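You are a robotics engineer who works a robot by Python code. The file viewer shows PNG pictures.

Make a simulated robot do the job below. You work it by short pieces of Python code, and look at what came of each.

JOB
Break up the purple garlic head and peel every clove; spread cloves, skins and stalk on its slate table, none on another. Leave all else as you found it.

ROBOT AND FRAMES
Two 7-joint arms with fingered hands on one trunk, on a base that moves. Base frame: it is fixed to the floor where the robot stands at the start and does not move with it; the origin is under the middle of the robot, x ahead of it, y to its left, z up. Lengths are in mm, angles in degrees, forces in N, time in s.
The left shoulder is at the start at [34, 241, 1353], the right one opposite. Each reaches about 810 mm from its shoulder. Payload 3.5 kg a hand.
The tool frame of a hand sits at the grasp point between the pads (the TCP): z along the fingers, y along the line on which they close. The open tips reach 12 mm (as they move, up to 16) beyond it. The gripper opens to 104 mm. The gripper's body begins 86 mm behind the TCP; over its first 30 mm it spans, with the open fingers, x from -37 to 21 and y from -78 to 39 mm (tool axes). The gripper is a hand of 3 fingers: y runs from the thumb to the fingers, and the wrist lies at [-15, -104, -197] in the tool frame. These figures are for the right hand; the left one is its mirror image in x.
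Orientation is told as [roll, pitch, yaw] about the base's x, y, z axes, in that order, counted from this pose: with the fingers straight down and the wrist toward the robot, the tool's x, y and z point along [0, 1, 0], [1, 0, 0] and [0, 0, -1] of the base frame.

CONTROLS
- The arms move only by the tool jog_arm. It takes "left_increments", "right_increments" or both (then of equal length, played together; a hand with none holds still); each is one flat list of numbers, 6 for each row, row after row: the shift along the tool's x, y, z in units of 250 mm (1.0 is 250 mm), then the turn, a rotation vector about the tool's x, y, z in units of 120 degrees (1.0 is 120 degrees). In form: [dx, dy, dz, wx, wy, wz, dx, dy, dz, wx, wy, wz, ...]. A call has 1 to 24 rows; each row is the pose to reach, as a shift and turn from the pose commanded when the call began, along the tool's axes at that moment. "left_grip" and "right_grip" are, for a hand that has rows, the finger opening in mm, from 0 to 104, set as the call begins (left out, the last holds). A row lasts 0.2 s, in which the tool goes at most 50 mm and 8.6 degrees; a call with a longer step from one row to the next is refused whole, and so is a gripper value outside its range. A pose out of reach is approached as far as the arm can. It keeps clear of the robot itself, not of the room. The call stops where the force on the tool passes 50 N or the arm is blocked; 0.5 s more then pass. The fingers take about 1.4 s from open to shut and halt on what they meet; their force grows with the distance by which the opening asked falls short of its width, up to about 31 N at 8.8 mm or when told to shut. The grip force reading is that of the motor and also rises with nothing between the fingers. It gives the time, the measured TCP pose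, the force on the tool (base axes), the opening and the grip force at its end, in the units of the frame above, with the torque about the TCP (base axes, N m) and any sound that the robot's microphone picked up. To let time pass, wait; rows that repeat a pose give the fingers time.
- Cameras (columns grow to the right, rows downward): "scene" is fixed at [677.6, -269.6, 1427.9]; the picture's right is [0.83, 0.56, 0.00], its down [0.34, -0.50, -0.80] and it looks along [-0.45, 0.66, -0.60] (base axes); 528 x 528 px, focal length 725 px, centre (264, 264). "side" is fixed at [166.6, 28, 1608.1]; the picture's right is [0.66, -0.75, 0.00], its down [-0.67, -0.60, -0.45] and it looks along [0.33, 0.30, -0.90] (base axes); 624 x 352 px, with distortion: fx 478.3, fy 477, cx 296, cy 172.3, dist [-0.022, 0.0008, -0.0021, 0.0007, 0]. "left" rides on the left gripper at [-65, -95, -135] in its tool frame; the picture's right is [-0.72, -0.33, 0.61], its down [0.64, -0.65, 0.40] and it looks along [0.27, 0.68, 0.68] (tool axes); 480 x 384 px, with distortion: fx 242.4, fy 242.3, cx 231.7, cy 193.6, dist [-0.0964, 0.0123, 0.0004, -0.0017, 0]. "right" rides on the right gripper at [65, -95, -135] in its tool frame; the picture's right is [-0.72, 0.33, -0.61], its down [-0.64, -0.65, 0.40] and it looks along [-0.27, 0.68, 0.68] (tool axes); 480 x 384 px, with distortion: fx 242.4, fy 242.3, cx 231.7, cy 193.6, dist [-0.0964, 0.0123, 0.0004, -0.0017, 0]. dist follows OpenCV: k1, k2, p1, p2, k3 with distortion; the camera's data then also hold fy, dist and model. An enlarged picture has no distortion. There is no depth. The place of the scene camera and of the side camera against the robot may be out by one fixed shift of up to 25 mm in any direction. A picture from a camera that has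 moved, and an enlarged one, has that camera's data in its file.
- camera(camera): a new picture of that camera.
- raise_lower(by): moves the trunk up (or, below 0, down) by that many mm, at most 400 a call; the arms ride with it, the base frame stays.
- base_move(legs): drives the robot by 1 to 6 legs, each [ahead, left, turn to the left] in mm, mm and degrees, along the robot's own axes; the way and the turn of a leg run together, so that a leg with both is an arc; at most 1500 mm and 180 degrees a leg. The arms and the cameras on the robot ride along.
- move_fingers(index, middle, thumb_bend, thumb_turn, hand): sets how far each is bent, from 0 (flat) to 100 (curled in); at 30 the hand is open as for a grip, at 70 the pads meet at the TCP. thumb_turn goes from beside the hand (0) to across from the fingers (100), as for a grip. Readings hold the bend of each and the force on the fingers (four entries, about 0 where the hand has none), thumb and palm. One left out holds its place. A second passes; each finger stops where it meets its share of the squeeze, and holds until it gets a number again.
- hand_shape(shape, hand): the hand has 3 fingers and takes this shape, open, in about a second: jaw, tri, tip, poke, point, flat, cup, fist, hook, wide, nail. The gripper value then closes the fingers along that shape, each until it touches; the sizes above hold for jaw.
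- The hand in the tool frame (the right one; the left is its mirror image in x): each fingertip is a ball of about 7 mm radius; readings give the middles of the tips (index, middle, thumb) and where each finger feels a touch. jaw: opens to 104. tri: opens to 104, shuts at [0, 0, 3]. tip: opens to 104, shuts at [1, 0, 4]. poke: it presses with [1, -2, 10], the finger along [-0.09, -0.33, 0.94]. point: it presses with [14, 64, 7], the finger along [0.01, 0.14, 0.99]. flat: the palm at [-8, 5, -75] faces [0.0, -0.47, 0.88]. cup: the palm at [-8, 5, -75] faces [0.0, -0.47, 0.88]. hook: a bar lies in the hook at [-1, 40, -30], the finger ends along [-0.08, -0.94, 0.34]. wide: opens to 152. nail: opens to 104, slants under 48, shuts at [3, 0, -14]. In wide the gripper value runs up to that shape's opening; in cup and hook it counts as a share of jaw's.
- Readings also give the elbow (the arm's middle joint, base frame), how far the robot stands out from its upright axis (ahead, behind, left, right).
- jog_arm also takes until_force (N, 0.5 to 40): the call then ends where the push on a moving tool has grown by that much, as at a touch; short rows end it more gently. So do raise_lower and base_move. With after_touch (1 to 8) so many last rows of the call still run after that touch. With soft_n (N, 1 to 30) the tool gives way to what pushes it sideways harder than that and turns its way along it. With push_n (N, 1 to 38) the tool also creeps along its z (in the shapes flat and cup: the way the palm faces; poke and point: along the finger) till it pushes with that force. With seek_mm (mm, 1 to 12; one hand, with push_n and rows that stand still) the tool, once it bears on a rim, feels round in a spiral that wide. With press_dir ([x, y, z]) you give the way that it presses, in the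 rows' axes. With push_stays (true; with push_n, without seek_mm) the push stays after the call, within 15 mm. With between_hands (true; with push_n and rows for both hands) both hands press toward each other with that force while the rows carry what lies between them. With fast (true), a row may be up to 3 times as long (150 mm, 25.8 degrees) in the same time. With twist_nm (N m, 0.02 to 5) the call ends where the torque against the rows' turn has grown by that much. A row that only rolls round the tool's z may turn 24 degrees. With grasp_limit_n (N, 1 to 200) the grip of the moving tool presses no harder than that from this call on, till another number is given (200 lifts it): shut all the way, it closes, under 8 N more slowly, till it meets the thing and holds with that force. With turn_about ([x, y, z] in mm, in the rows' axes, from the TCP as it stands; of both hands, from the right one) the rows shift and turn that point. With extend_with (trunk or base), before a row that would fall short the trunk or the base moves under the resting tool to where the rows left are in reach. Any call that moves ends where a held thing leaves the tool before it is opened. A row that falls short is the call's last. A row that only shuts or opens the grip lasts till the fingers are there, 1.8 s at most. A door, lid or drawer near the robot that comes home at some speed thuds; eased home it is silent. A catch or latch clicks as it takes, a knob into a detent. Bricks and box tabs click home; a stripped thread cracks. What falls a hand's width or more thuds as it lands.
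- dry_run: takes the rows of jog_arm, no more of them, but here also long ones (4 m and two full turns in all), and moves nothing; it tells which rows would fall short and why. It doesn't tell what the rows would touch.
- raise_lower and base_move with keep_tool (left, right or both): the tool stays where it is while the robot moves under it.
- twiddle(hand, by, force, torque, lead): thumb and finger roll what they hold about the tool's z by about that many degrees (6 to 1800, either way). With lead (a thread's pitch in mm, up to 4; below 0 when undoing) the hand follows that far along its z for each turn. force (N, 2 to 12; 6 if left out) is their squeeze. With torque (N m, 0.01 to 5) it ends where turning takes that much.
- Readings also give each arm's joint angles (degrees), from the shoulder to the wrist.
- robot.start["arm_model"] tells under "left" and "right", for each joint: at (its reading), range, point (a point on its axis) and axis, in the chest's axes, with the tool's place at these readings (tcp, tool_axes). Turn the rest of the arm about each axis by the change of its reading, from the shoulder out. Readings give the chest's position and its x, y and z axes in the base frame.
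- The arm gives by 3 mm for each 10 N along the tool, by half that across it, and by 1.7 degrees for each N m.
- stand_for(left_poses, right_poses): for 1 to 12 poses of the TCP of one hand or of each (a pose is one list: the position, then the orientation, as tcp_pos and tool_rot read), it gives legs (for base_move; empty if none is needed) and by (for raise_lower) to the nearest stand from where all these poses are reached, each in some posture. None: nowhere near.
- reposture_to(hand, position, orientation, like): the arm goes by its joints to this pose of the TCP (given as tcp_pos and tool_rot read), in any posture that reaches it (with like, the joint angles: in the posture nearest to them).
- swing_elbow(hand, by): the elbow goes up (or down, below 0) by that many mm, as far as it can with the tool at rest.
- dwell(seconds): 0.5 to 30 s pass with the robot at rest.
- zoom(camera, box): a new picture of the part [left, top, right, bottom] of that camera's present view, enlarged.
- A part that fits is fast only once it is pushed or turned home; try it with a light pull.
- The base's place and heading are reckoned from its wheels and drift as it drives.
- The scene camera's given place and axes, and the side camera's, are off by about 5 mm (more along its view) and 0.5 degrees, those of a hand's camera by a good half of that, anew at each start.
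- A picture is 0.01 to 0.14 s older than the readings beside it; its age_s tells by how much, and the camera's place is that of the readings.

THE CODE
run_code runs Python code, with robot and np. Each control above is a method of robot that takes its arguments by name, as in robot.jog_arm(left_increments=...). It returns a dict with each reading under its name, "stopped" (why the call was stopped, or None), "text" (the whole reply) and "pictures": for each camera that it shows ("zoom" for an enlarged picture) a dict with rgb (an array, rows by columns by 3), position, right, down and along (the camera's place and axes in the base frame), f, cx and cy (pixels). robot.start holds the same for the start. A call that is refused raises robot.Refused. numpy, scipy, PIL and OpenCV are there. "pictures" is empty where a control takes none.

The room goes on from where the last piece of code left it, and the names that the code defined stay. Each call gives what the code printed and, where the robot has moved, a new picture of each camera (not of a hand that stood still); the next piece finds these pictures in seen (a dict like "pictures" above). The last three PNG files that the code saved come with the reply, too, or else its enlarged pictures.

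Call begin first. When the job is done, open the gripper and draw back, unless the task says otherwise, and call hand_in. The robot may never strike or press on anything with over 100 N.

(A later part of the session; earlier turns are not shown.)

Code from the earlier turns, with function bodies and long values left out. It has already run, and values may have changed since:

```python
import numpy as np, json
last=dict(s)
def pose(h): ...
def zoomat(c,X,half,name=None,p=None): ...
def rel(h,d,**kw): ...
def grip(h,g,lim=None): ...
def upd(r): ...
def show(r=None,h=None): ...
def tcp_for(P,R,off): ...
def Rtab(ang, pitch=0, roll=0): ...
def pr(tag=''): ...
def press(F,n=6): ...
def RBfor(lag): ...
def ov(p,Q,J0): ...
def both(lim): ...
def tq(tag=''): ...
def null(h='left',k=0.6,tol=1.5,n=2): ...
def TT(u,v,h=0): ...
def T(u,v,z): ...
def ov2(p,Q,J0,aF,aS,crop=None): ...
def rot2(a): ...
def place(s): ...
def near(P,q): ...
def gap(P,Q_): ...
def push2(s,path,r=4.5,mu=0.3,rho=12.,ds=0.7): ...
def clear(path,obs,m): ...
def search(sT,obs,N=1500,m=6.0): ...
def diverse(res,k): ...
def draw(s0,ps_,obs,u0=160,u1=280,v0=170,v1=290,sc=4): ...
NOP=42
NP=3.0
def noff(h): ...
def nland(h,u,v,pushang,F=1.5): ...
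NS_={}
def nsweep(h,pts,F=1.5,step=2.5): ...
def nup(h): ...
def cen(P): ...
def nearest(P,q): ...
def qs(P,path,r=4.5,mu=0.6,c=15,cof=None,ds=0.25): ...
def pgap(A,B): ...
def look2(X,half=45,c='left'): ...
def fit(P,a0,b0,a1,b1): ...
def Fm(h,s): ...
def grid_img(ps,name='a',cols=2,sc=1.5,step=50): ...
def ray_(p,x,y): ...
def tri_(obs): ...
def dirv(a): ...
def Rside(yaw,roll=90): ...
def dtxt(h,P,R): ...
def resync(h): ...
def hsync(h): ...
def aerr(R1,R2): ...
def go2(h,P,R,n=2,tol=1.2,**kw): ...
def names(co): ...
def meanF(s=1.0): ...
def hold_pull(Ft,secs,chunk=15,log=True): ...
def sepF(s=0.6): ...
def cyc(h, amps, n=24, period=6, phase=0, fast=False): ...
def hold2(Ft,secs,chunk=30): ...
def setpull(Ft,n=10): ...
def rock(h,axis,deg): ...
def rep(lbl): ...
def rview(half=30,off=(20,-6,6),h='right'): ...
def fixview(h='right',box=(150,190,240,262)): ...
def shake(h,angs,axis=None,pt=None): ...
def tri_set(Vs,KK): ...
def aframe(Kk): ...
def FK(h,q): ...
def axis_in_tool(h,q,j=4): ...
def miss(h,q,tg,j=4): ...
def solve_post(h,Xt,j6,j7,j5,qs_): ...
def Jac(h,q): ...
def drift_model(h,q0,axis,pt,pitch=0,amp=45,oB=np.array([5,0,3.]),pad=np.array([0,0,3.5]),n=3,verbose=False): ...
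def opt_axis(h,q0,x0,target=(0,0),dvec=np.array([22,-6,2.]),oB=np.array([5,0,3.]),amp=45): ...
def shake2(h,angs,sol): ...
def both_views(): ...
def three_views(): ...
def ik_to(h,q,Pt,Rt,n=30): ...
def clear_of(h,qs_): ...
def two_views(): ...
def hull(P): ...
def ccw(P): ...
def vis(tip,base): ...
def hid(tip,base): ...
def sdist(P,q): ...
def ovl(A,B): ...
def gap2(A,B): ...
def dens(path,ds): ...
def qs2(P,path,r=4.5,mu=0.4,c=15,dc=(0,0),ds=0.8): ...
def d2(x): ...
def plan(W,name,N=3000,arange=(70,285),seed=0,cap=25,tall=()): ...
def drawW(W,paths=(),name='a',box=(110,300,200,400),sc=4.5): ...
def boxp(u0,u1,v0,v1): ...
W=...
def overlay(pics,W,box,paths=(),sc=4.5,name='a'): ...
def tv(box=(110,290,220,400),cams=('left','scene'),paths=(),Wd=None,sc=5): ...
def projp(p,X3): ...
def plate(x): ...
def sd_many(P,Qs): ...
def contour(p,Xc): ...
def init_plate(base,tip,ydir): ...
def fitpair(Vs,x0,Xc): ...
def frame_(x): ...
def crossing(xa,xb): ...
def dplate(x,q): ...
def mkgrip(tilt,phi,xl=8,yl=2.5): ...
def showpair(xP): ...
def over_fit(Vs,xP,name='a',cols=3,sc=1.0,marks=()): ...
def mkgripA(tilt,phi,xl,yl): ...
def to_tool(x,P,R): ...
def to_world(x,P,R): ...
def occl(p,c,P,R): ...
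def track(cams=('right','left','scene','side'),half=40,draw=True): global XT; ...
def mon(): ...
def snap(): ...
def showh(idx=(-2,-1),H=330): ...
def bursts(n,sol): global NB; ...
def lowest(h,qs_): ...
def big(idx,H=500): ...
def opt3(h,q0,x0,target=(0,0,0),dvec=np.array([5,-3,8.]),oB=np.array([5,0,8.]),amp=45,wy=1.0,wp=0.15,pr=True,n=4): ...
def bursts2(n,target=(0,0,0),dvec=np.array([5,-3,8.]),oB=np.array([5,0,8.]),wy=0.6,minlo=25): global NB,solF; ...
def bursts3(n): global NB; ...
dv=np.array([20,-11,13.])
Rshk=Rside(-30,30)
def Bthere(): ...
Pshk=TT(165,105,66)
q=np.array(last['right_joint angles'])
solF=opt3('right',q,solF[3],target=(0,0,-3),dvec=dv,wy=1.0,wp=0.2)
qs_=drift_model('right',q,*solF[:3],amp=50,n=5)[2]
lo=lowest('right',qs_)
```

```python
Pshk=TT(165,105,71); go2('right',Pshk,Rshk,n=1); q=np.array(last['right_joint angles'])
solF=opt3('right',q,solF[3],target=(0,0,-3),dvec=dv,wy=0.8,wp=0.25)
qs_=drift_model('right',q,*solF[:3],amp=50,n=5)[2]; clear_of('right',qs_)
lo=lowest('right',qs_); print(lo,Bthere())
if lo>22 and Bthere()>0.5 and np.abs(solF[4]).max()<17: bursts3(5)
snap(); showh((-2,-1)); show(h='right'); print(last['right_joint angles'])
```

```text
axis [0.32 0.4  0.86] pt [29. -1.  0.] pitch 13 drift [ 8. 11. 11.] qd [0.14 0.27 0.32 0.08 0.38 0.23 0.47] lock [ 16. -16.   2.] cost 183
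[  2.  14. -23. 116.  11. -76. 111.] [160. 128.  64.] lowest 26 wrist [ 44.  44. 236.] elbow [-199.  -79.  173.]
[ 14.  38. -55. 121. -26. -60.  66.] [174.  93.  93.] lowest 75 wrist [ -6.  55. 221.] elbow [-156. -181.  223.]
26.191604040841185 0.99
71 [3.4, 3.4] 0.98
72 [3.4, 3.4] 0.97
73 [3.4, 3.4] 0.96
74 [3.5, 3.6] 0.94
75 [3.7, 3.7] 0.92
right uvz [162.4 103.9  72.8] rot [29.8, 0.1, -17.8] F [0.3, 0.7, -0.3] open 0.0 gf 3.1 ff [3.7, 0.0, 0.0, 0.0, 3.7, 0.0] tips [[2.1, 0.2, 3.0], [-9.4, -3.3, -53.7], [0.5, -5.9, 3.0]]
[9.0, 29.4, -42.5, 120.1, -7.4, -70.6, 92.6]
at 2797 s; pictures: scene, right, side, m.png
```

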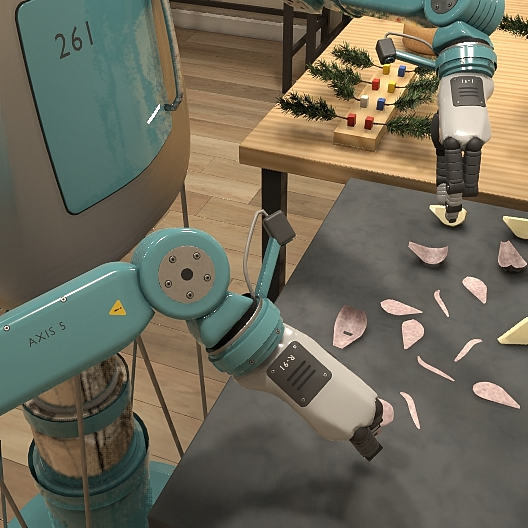

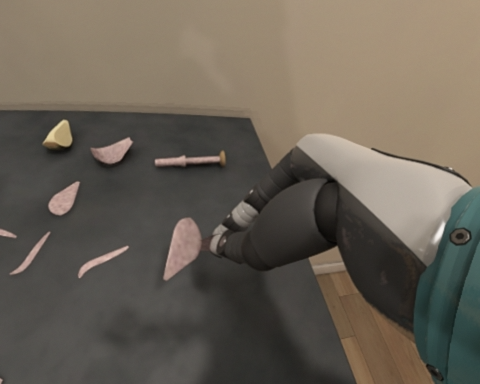

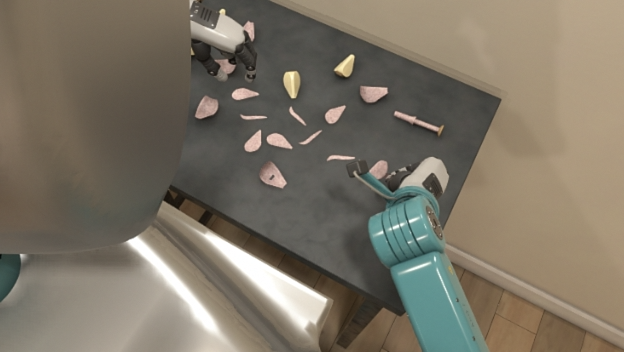

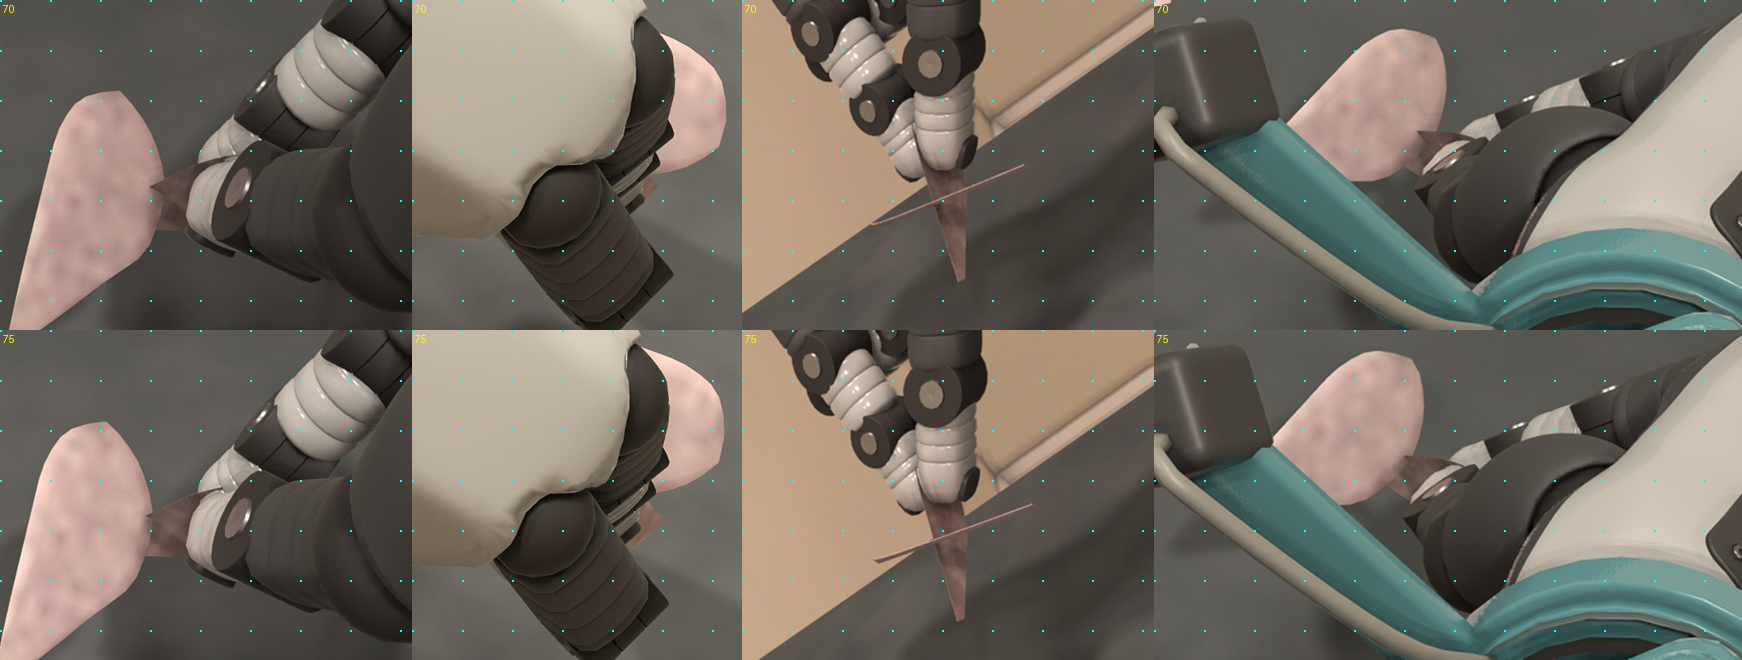

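```python
go2('right',Pshk,Rshk,n=1); bursts3(6)
snap(); showh((-2,-1)); show(h='right'); print(last['right_joint angles'])
```

```text
76 [3.7, 3.7] 0.89
77 [3.8, 3.7] 0.87
78 [3.8, 3.8] 0.23
stop None
right uvz [165.6 105.5  69.4] rot [30.4, -0.1, -17.5] F [0.9, -0.4, -1.1] open 0.0 gf 3.1 ff [3.8, 0.1, 0.1, 0.1, 3.8, 0.1] tips [[2.1, 0.2, 3.0], [-9.4, -3.3, -53.7], [0.5, -5.9, 3.0]]
[10.2, 30.1, -44.1, 118.9, -7.6, -69.3, 94.5]
at 2813 s; pictures: scene, right, side, m.png
```

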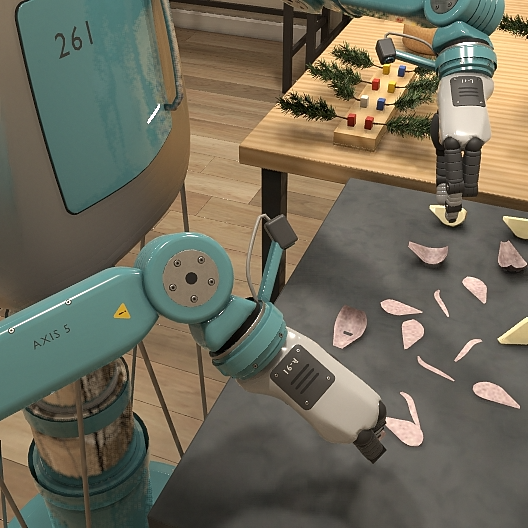

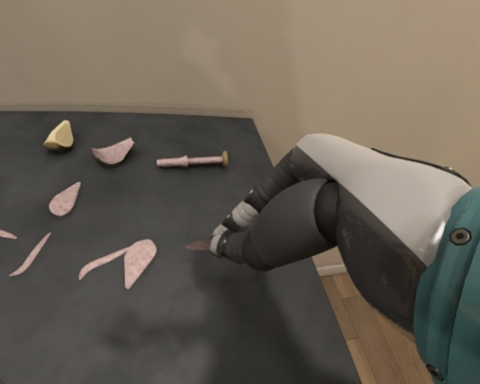

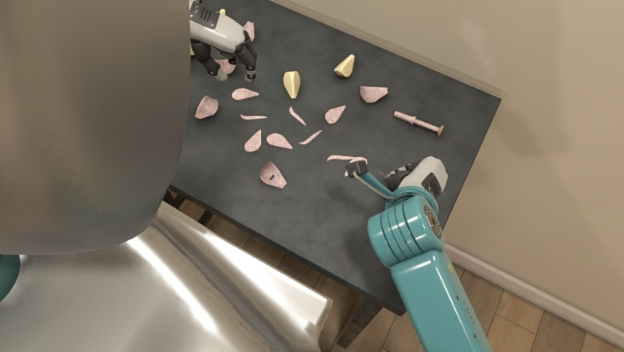

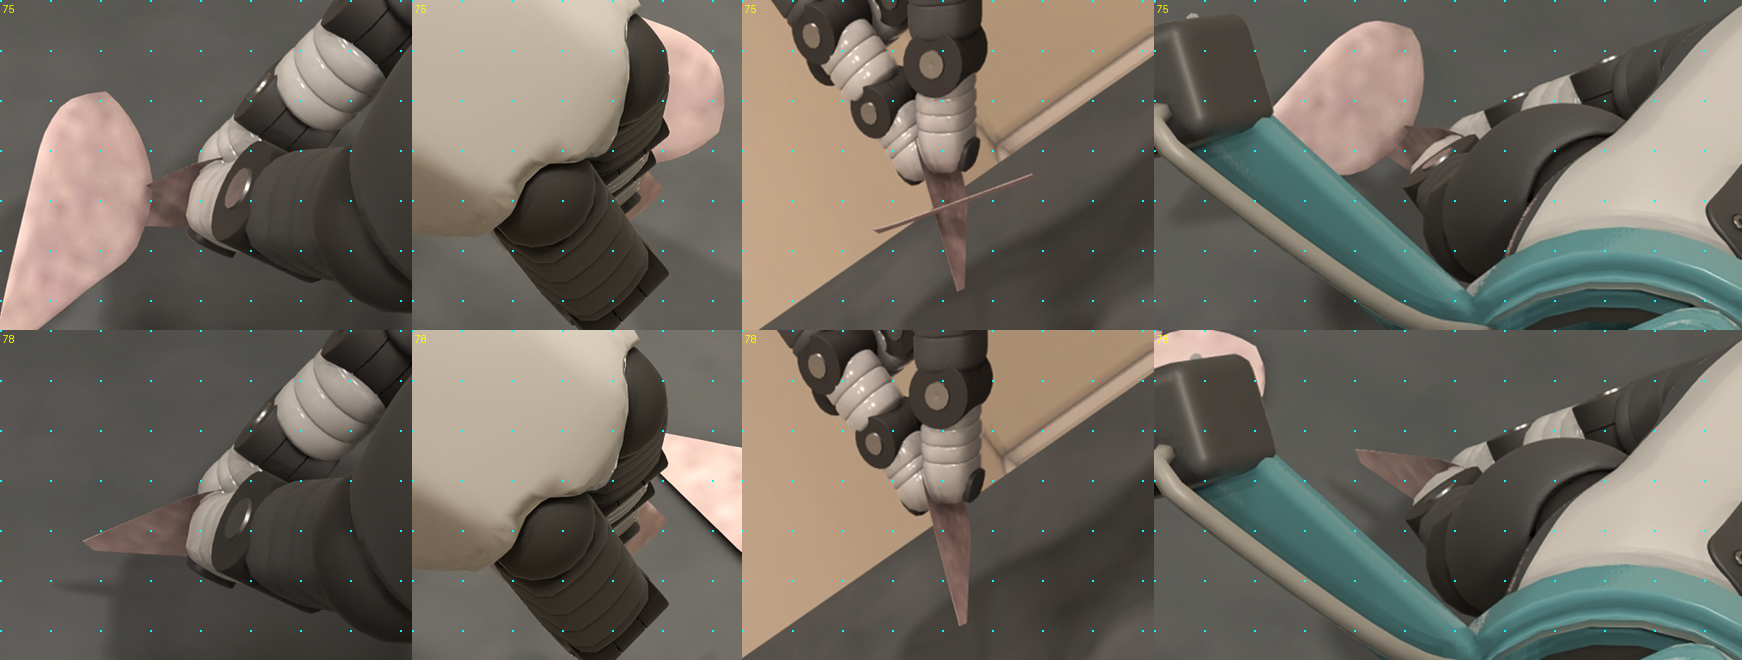

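```python
go2('right',TT(150,70,110),Rside(-20,15),n=1,step=20,astep=5)
print(W.keys())
ps=tv((120,260,120,260),cams=('right','scene','side'),sc=4)
```

```text
dict_keys(['S0', 'S1', 'S2', 'odd', 'S266', 'H205', 'H392', 'S432', 'shell', 'clove'])
at 2815 s; pictures: scene, right, side, a.png
```

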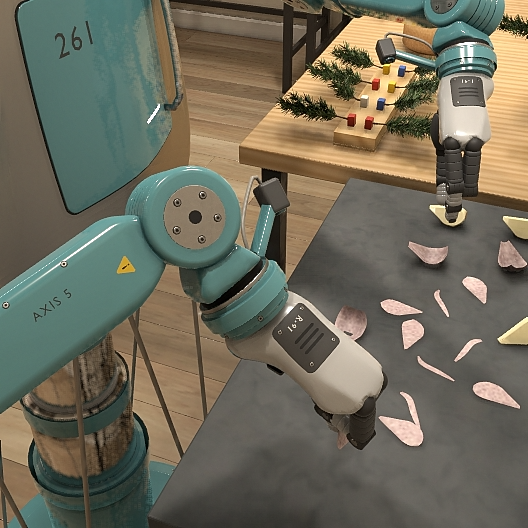

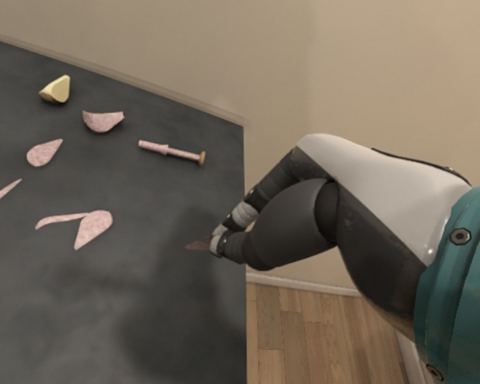

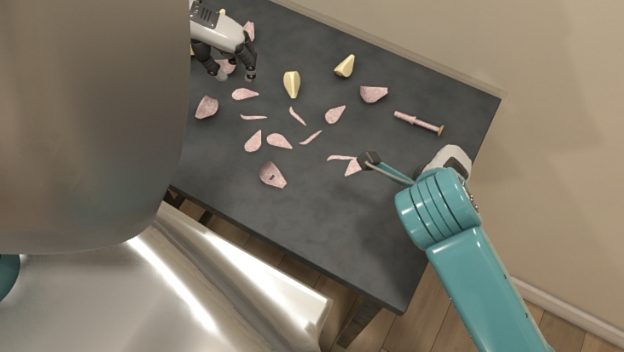

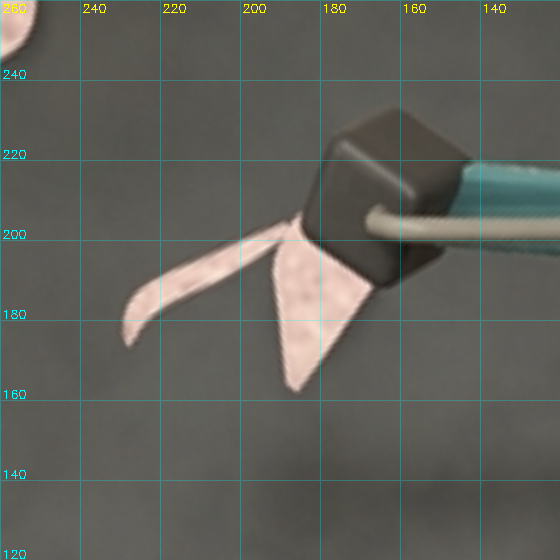

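```python
Rl=Rtab(0,-35); tipA=np.array([3,-3,39.])
print(go2('right',tcp_for(TT(135,115,45),Rl,tipA),Rl,step=20,astep=5))
print(go2('right',tcp_for(TT(135,115,5),Rl,tipA),Rl,step=8))
Pr,Rr=pose('right'); Xc=Pr+Rr@np.array([3,-3,20.]); show(h='right')
grid_img([zoomat('left',Xc,30),zoomat('scene',Xc,40),zoomat('right',Xc,50),zoomat('side',Xc,30)],'m',2,1.2)
```

```text
(np.float64(1.4), np.float64(0.3))
(np.float64(2.0), np.float64(0.4))
right uvz [116.2 111.   40. ] rot [-0.3, -34.9, 12.6] F [0.2, 0.0, 0.0] open 0.0 gf 2.7 ff [3.7, 0.1, 0.0, 0.0, 3.8, 0.0] tips [[2.1, 0.2, 3.0], [-9.4, -3.3, -53.7], [0.5, -5.9, 3.0]]
at 2820 s; pictures: scene, right, side, m.png
```

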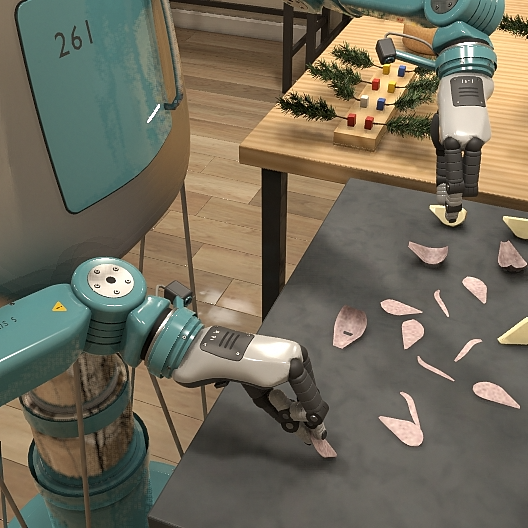

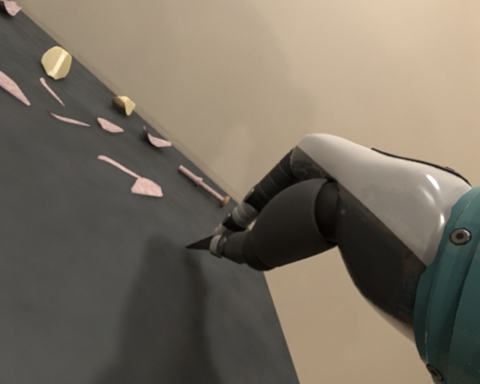

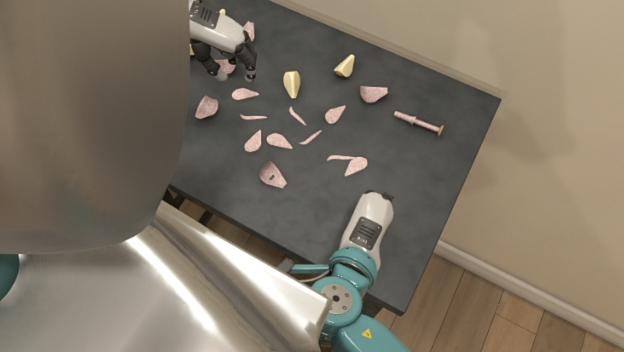

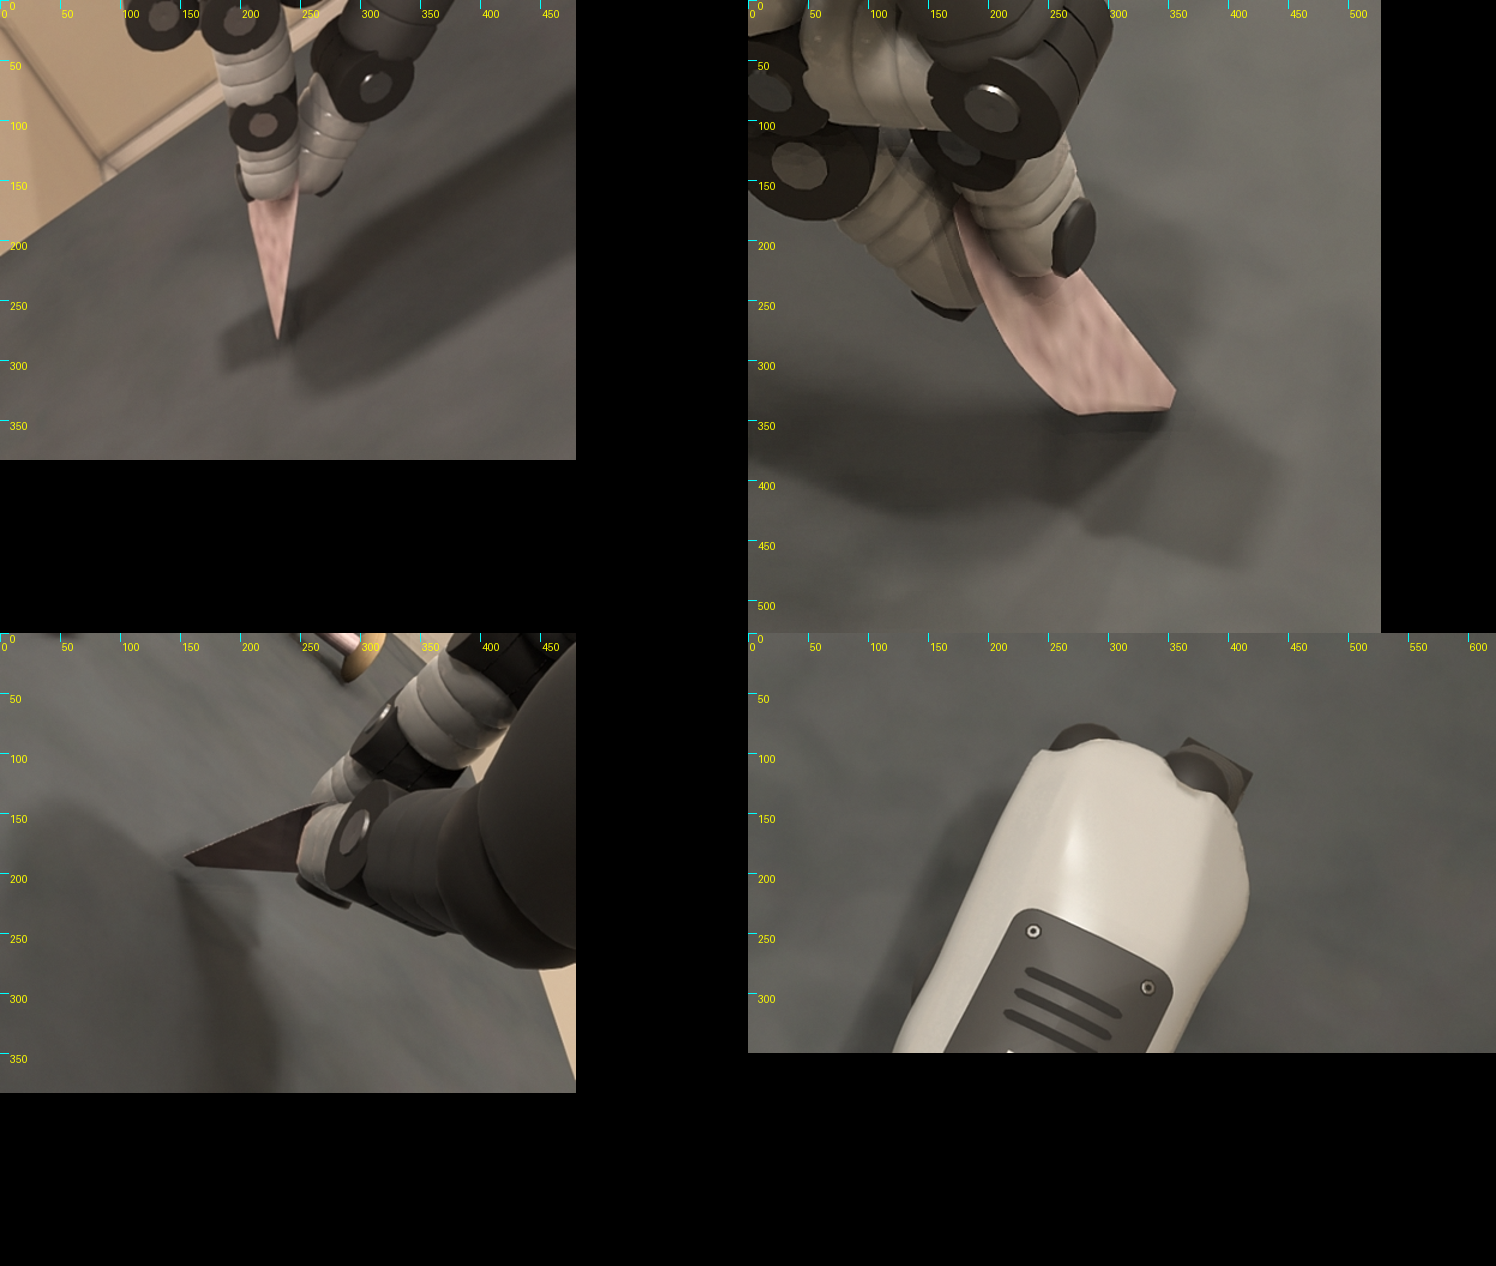

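```python
hsync('right'); rel('right',[0,0,-3],step=2)
for g in (5,12,26): grip('right',g,6); 
r=robot.dwell(seconds=1); upd(r); show(h='right')
grid_img([zoomat('left',Xc,36),zoomat('scene',Xc,50),zoomat('right',Xc,70)],'m',3,1.1)
```

```text
right uvz [115.4 112.   37. ] rot [-0.3, -34.9, 12.6] F [0.2, 0.4, -0.8] open 24.4 gf 0.0 ff [0.0, 0.1, 0.0, 0.0, 0.1, 0.1] tips [[0.8, 19.8, 4.0], [-8.5, -3.7, -47.2], [1.4, -21.2, 2.8]]
at 2829 s; pictures: scene, right, side, m.png
```

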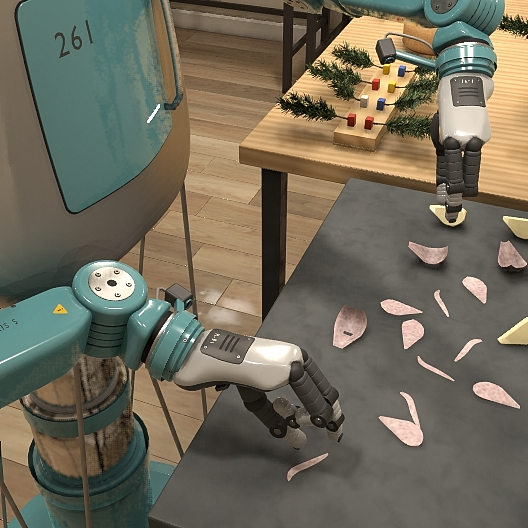

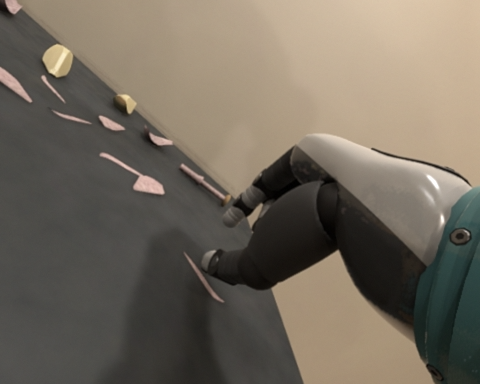

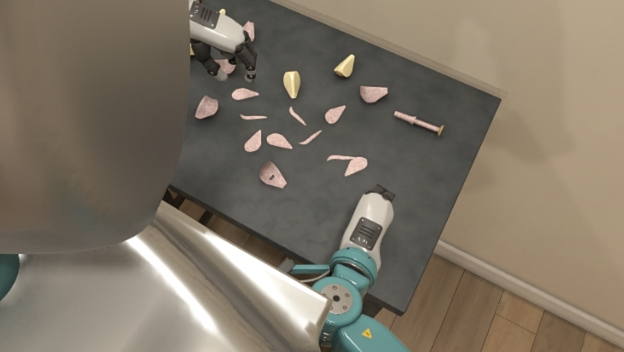

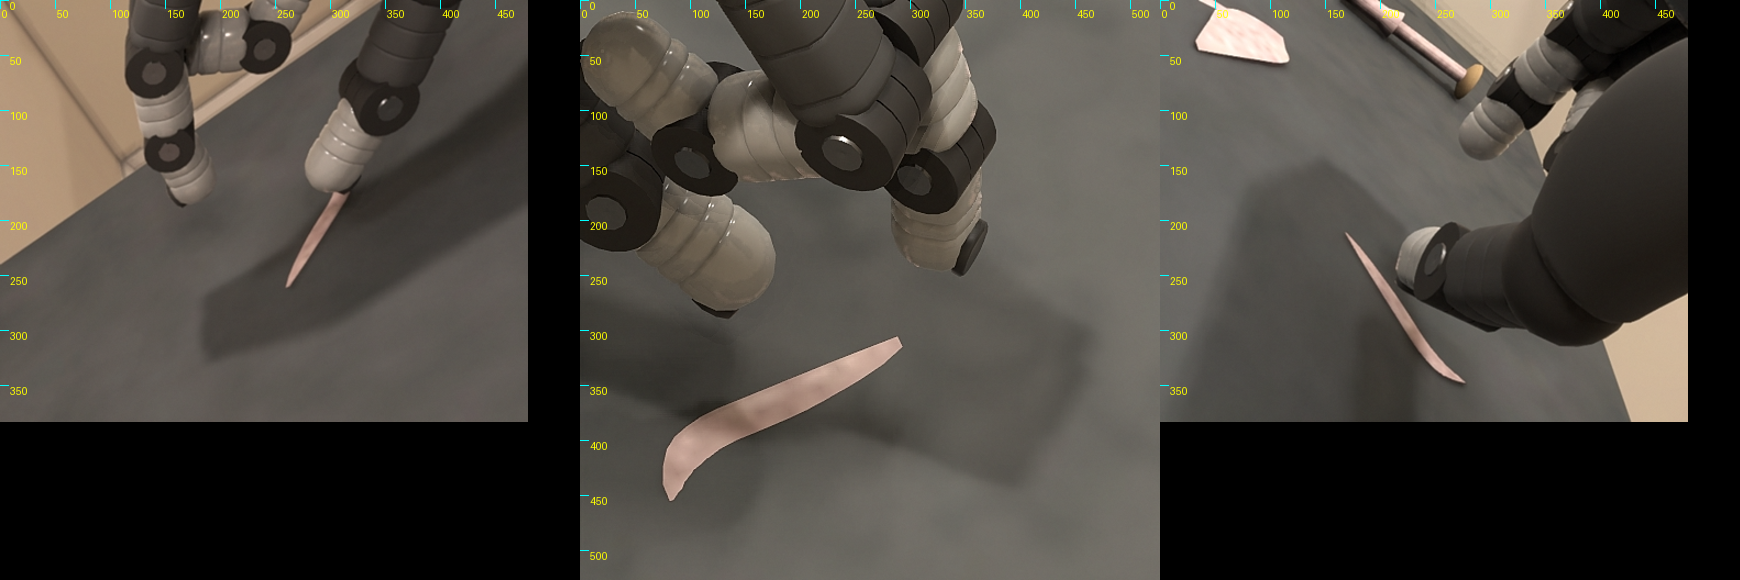

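```python
hsync('right'); rel('right',[0,0,60],step=15)
go2('right',TT(110,110,150),Rtab(0,0),n=1)
box=(60,260,70,270)
ps=[zoomat('scene',TT(160,170,0),125),zoomat('right',TT(180,190,0),90)]
overlay(ps[:1],{k:W[k] for k in ['H205','S266','S1','shell']},box,sc=4.5,name='a')
overlay(ps[1:],{k:W[k] for k in ['H205','S266','S1','shell']},box,sc=4.5,name='b')
```

```text
at 2832 s; pictures: scene, right, side, a.png, b.png
```

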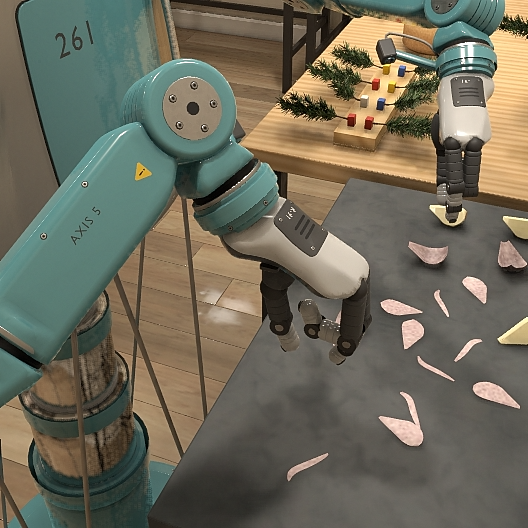

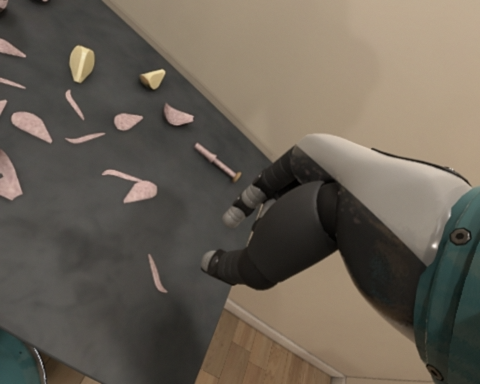

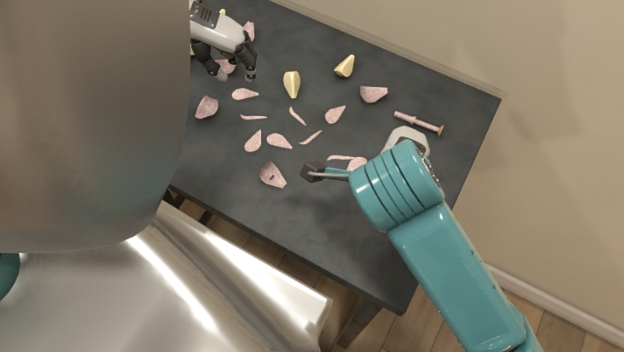

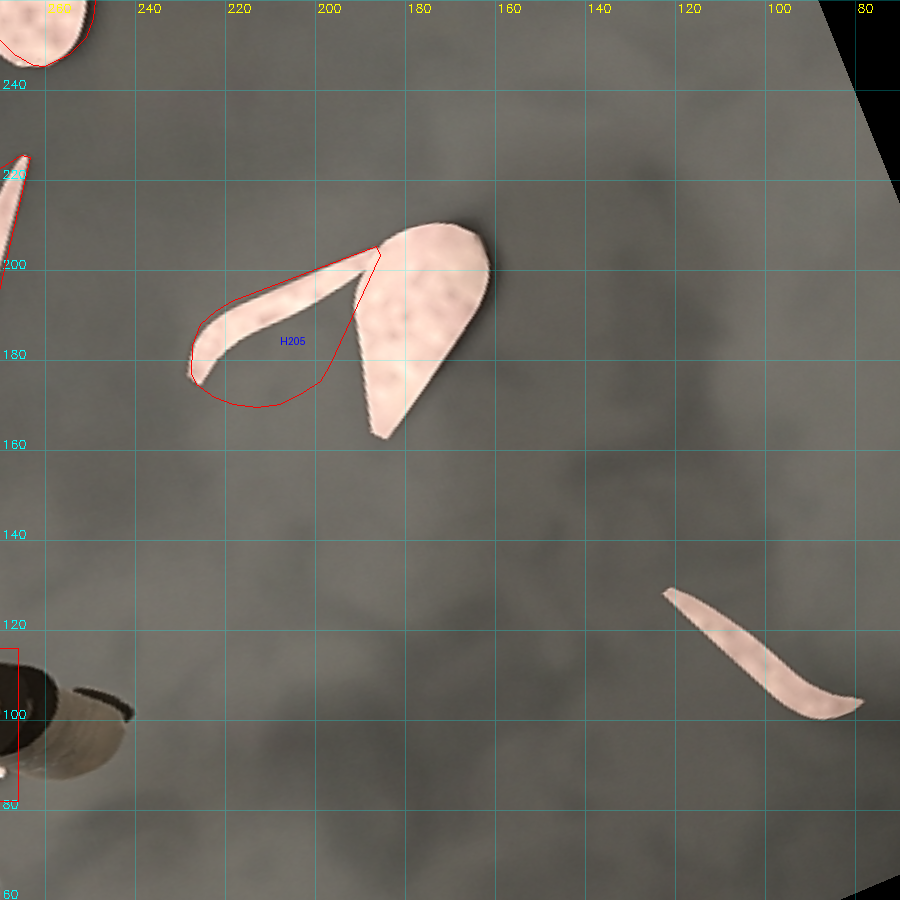

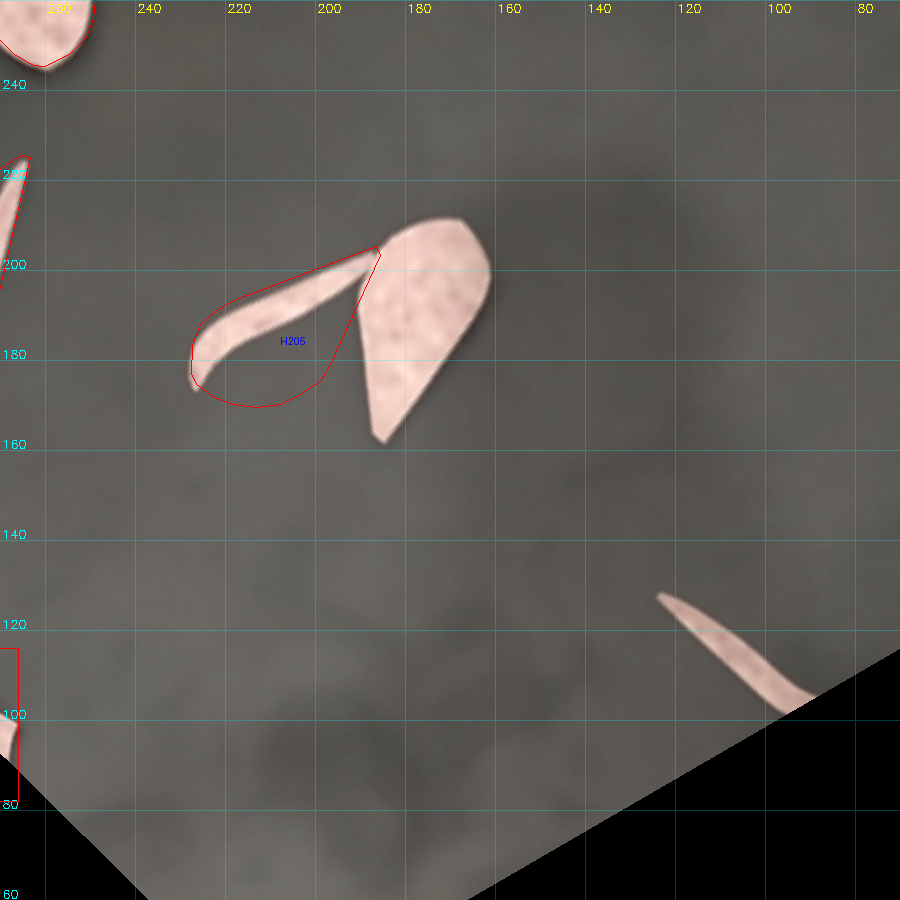

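```python
def best_outline(tip,base,poly_pts):
    c=[vis(tip,base),hid(tip,base)]
    return min(c,key=lambda P_:sum(max(sdist(P_,np.array(p,float))[0],0) for p in poly_pts))
W['B']=best_outline((162.3,185.5),(209.5,167),[(195,190),(200,162),(208,178),(175,189),(180,172)])
W['A']=best_outline((129,121.5),(104,78.5),[(125,95),(120,85)])
overlay(ps[:1],{k:W[k] for k in ['H205','S266','S1','A','B']},box,sc=4.5,name='a')
out=plan(W,'B',N=2500,arange=(160,285))
for o in out[:8]: print(o)
if out: overlay(ps[:1],{k:W[k] for k in ['H205','S266','S1','A','B']},box,paths=[('B',[np.array(p) for p in o[1]]) for o in out[:3]],sc=4.5,name='a')
print(NP,NOP,NS_)
```

```text
(23.4, [(np.float64(214.4), np.float64(182.0)), (np.float64(187.8), np.float64(176.1)), (np.float64(160.4), np.float64(176.5))], 192, 179)
(19.1, [(np.float64(220.0), np.float64(176.0)), (np.float64(193.2), np.float64(178.2)), (np.float64(162.7), np.float64(172.8))], 175, 190)
(18.6, [(np.float64(216.1), np.float64(186.5)), (np.float64(194.6), np.float64(171.5)), (np.float64(178.1), np.float64(157.3))], 215, 221)
(18.0, [(np.float64(219.4), np.float64(179.6)), (np.float64(193.3), np.float64(178.5)), (np.float64(172.0), np.float64(162.3))], 182, 217)
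(17.5, [(np.float64(217.2), np.float64(176.1)), (np.float64(197.6), np.float64(178.0)), (np.float64(165.0), np.float64(171.2))], 174, 192)
(16.3, [(np.float64(212.8), np.float64(186.0)), (np.float64(195.8), np.float64(168.1)), (np.float64(182.5), np.float64(164.4))], 226, 196)
(16.2, [(np.float64(219.2), np.float64(177.2)), (np.float64(193.2), np.float64(175.6)), (np.float64(167.7), np.float64(165.0))], 183, 203)
(15.6, [(np.float64(217.7), np.float64(180.6)), (np.float64(199.0), np.float64(179.1)), (np.float64(172.2), np.float64(178.8))], 185, 181)
3.0 42 {'right': (np.float64(199.0), np.float64(206.0), np.float64(197.0)), 'left': (np.float64(174.0), np.float64(313.0), np.float64(172.0))}
at 2832 s; pictures: a.png
```

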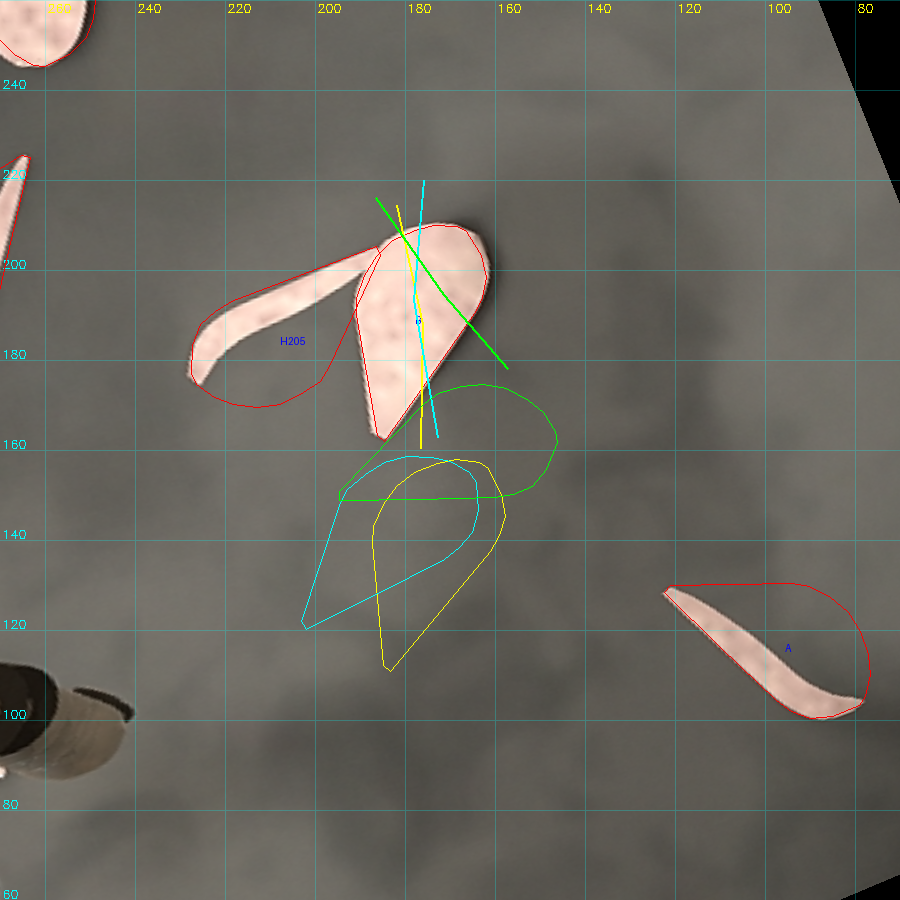

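```python
r=robot.hand_shape(shape='nail',hand='right'); upd(r); hsync('right'); grip('right',NOP,8)
nland('right',217,180.5,190)
Xc=TT(205,180,0)
grid_img([zoomat('left',Xc,30),zoomat('scene',Xc,45),zoomat('right',Xc,60)],'m',3,1.1)
```

```text
nail at [218.4 181.4   0. ] [[4.2, 23.8, -5.6], None, None] [2.3, 0.0, 0.0, 0.1, 0.0, 0.0]
at 2841 s; pictures: scene, right, side, m.png
```

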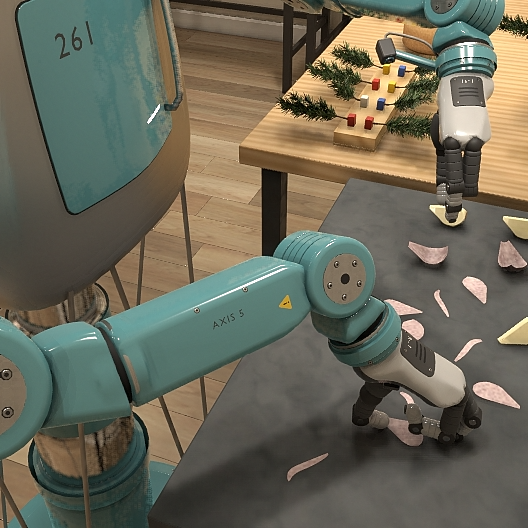

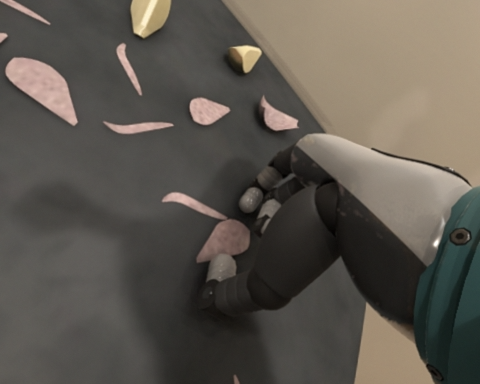

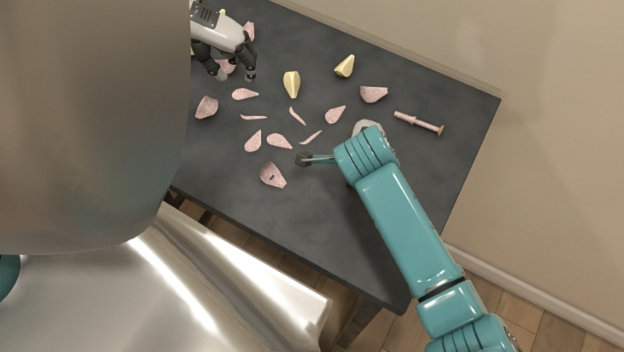

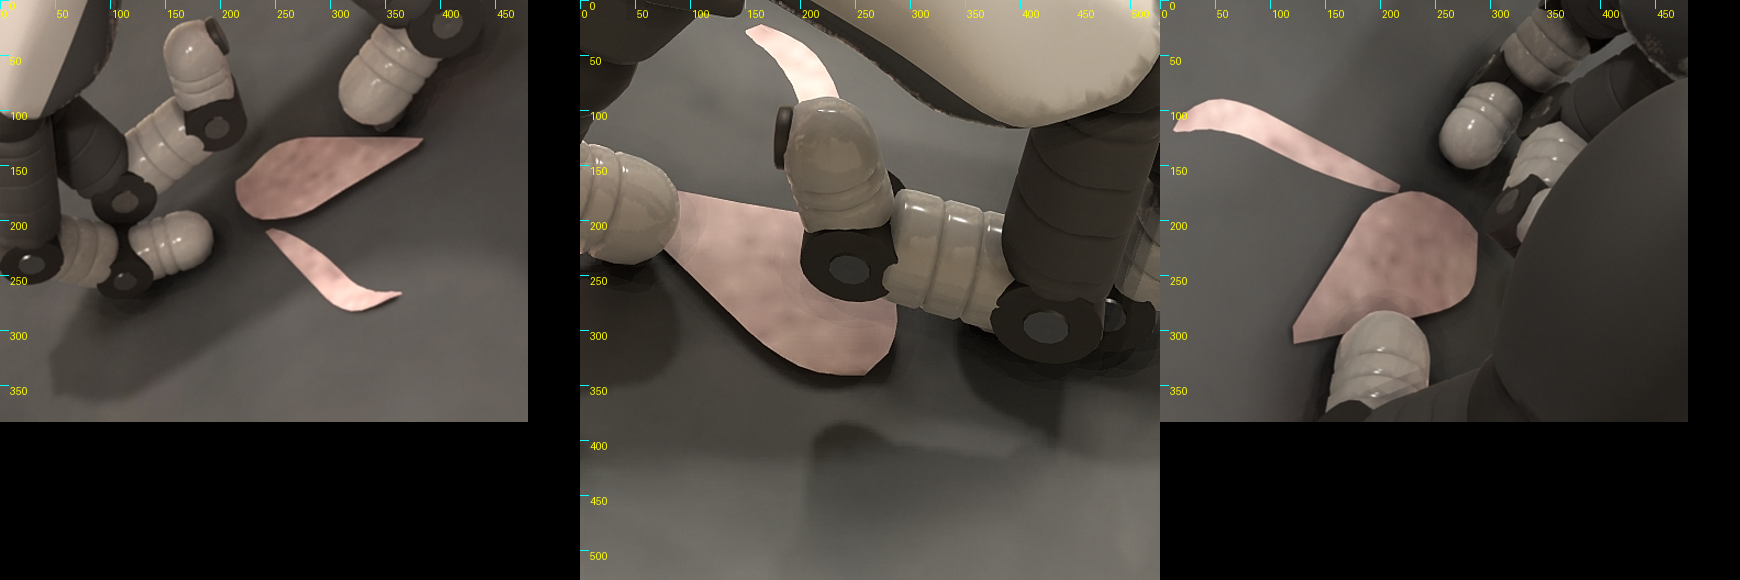

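```python
nsweep('right',[(190,175.5,188)])
Xc=TT(180,180,0)
grid_img([zoomat('left',Xc,34),zoomat('scene',Xc,50),zoomat('right',Xc,70)],'m',3,1.1)
```

```text
nail at [190.3 175.8   0.3] [[4.8, 24.8, -6.2], None, None] [1.5, 0.0, 0.0, 0.0, 0.0, 0.0] None
at 2844 s; pictures: scene, right, side, m.png
```

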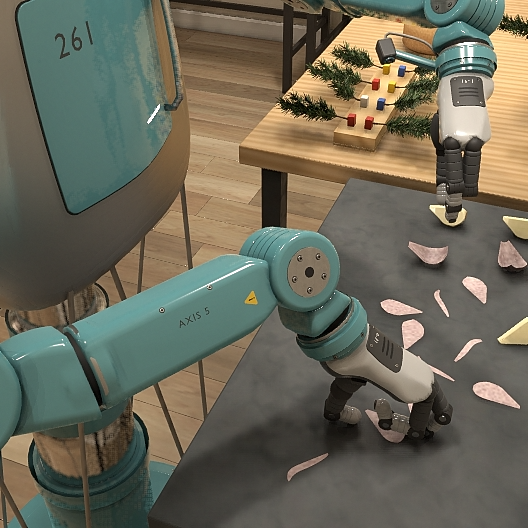

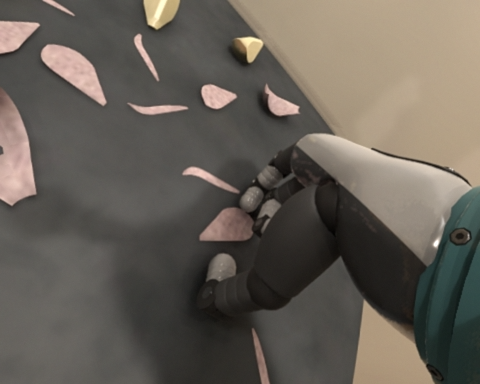

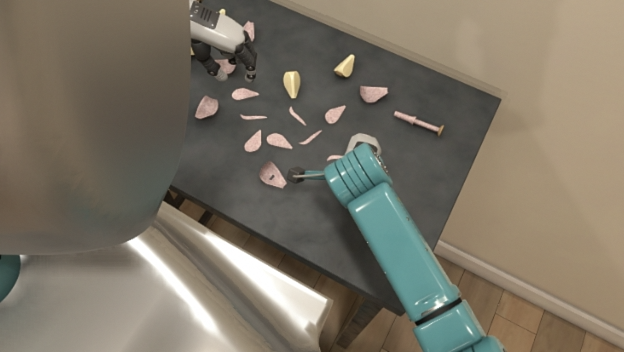

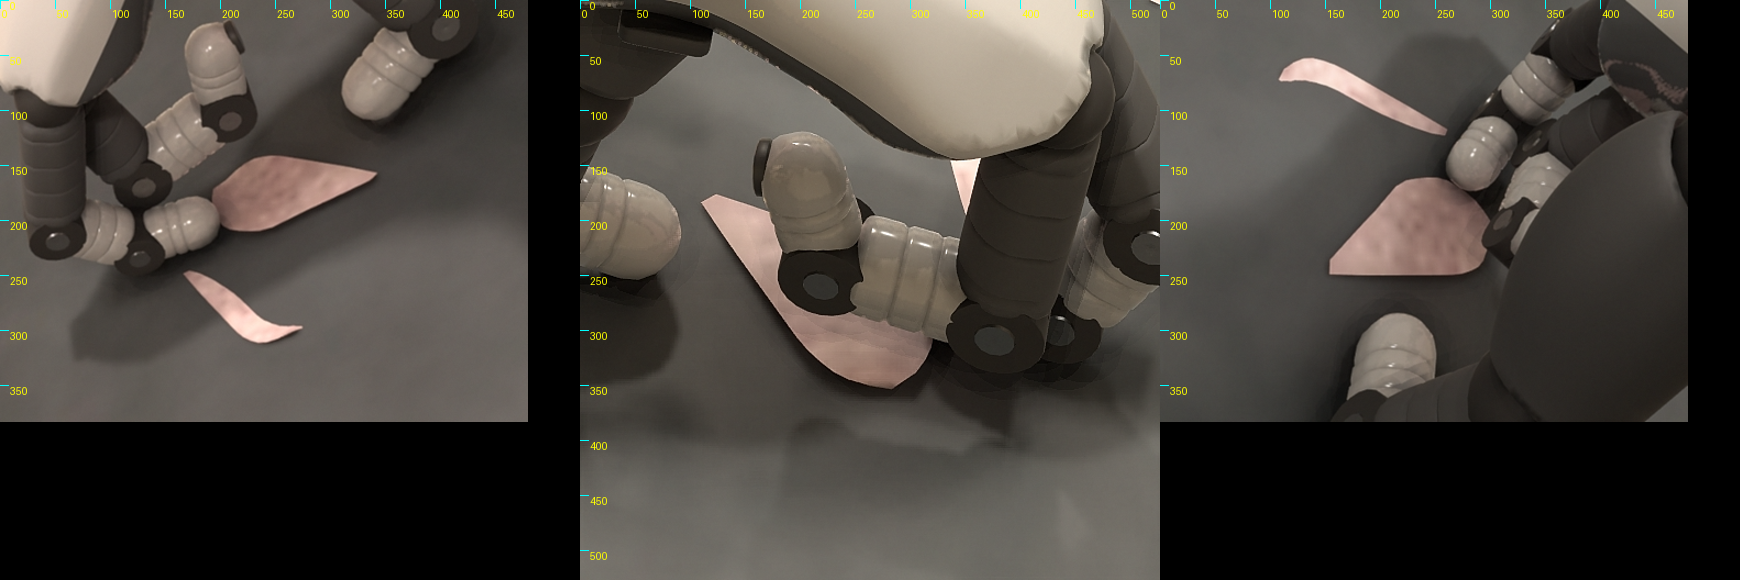

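```python
nsweep('right',[(150,177,180)])
nup('right')
hsync('right'); rel('right',[0,0,50],step=20)
go2('right',TT(120,60,190),Rtab(0,0),n=1)
ps=[zoomat('scene',TT(160,170,0),125)]
overlay(ps[:1],{k:W[k] for k in ['H205','S266','S1','shell','A']},box,sc=4.5,name='a')
```

```text
nail at [151.1 178.8  -0.1] [[5.3, 24.4, -5.6], None, None] [2.2, 0.0, 0.1, 0.1, 0.0, 0.0] None
at 2853 s; pictures: scene, right, side, a.png
```

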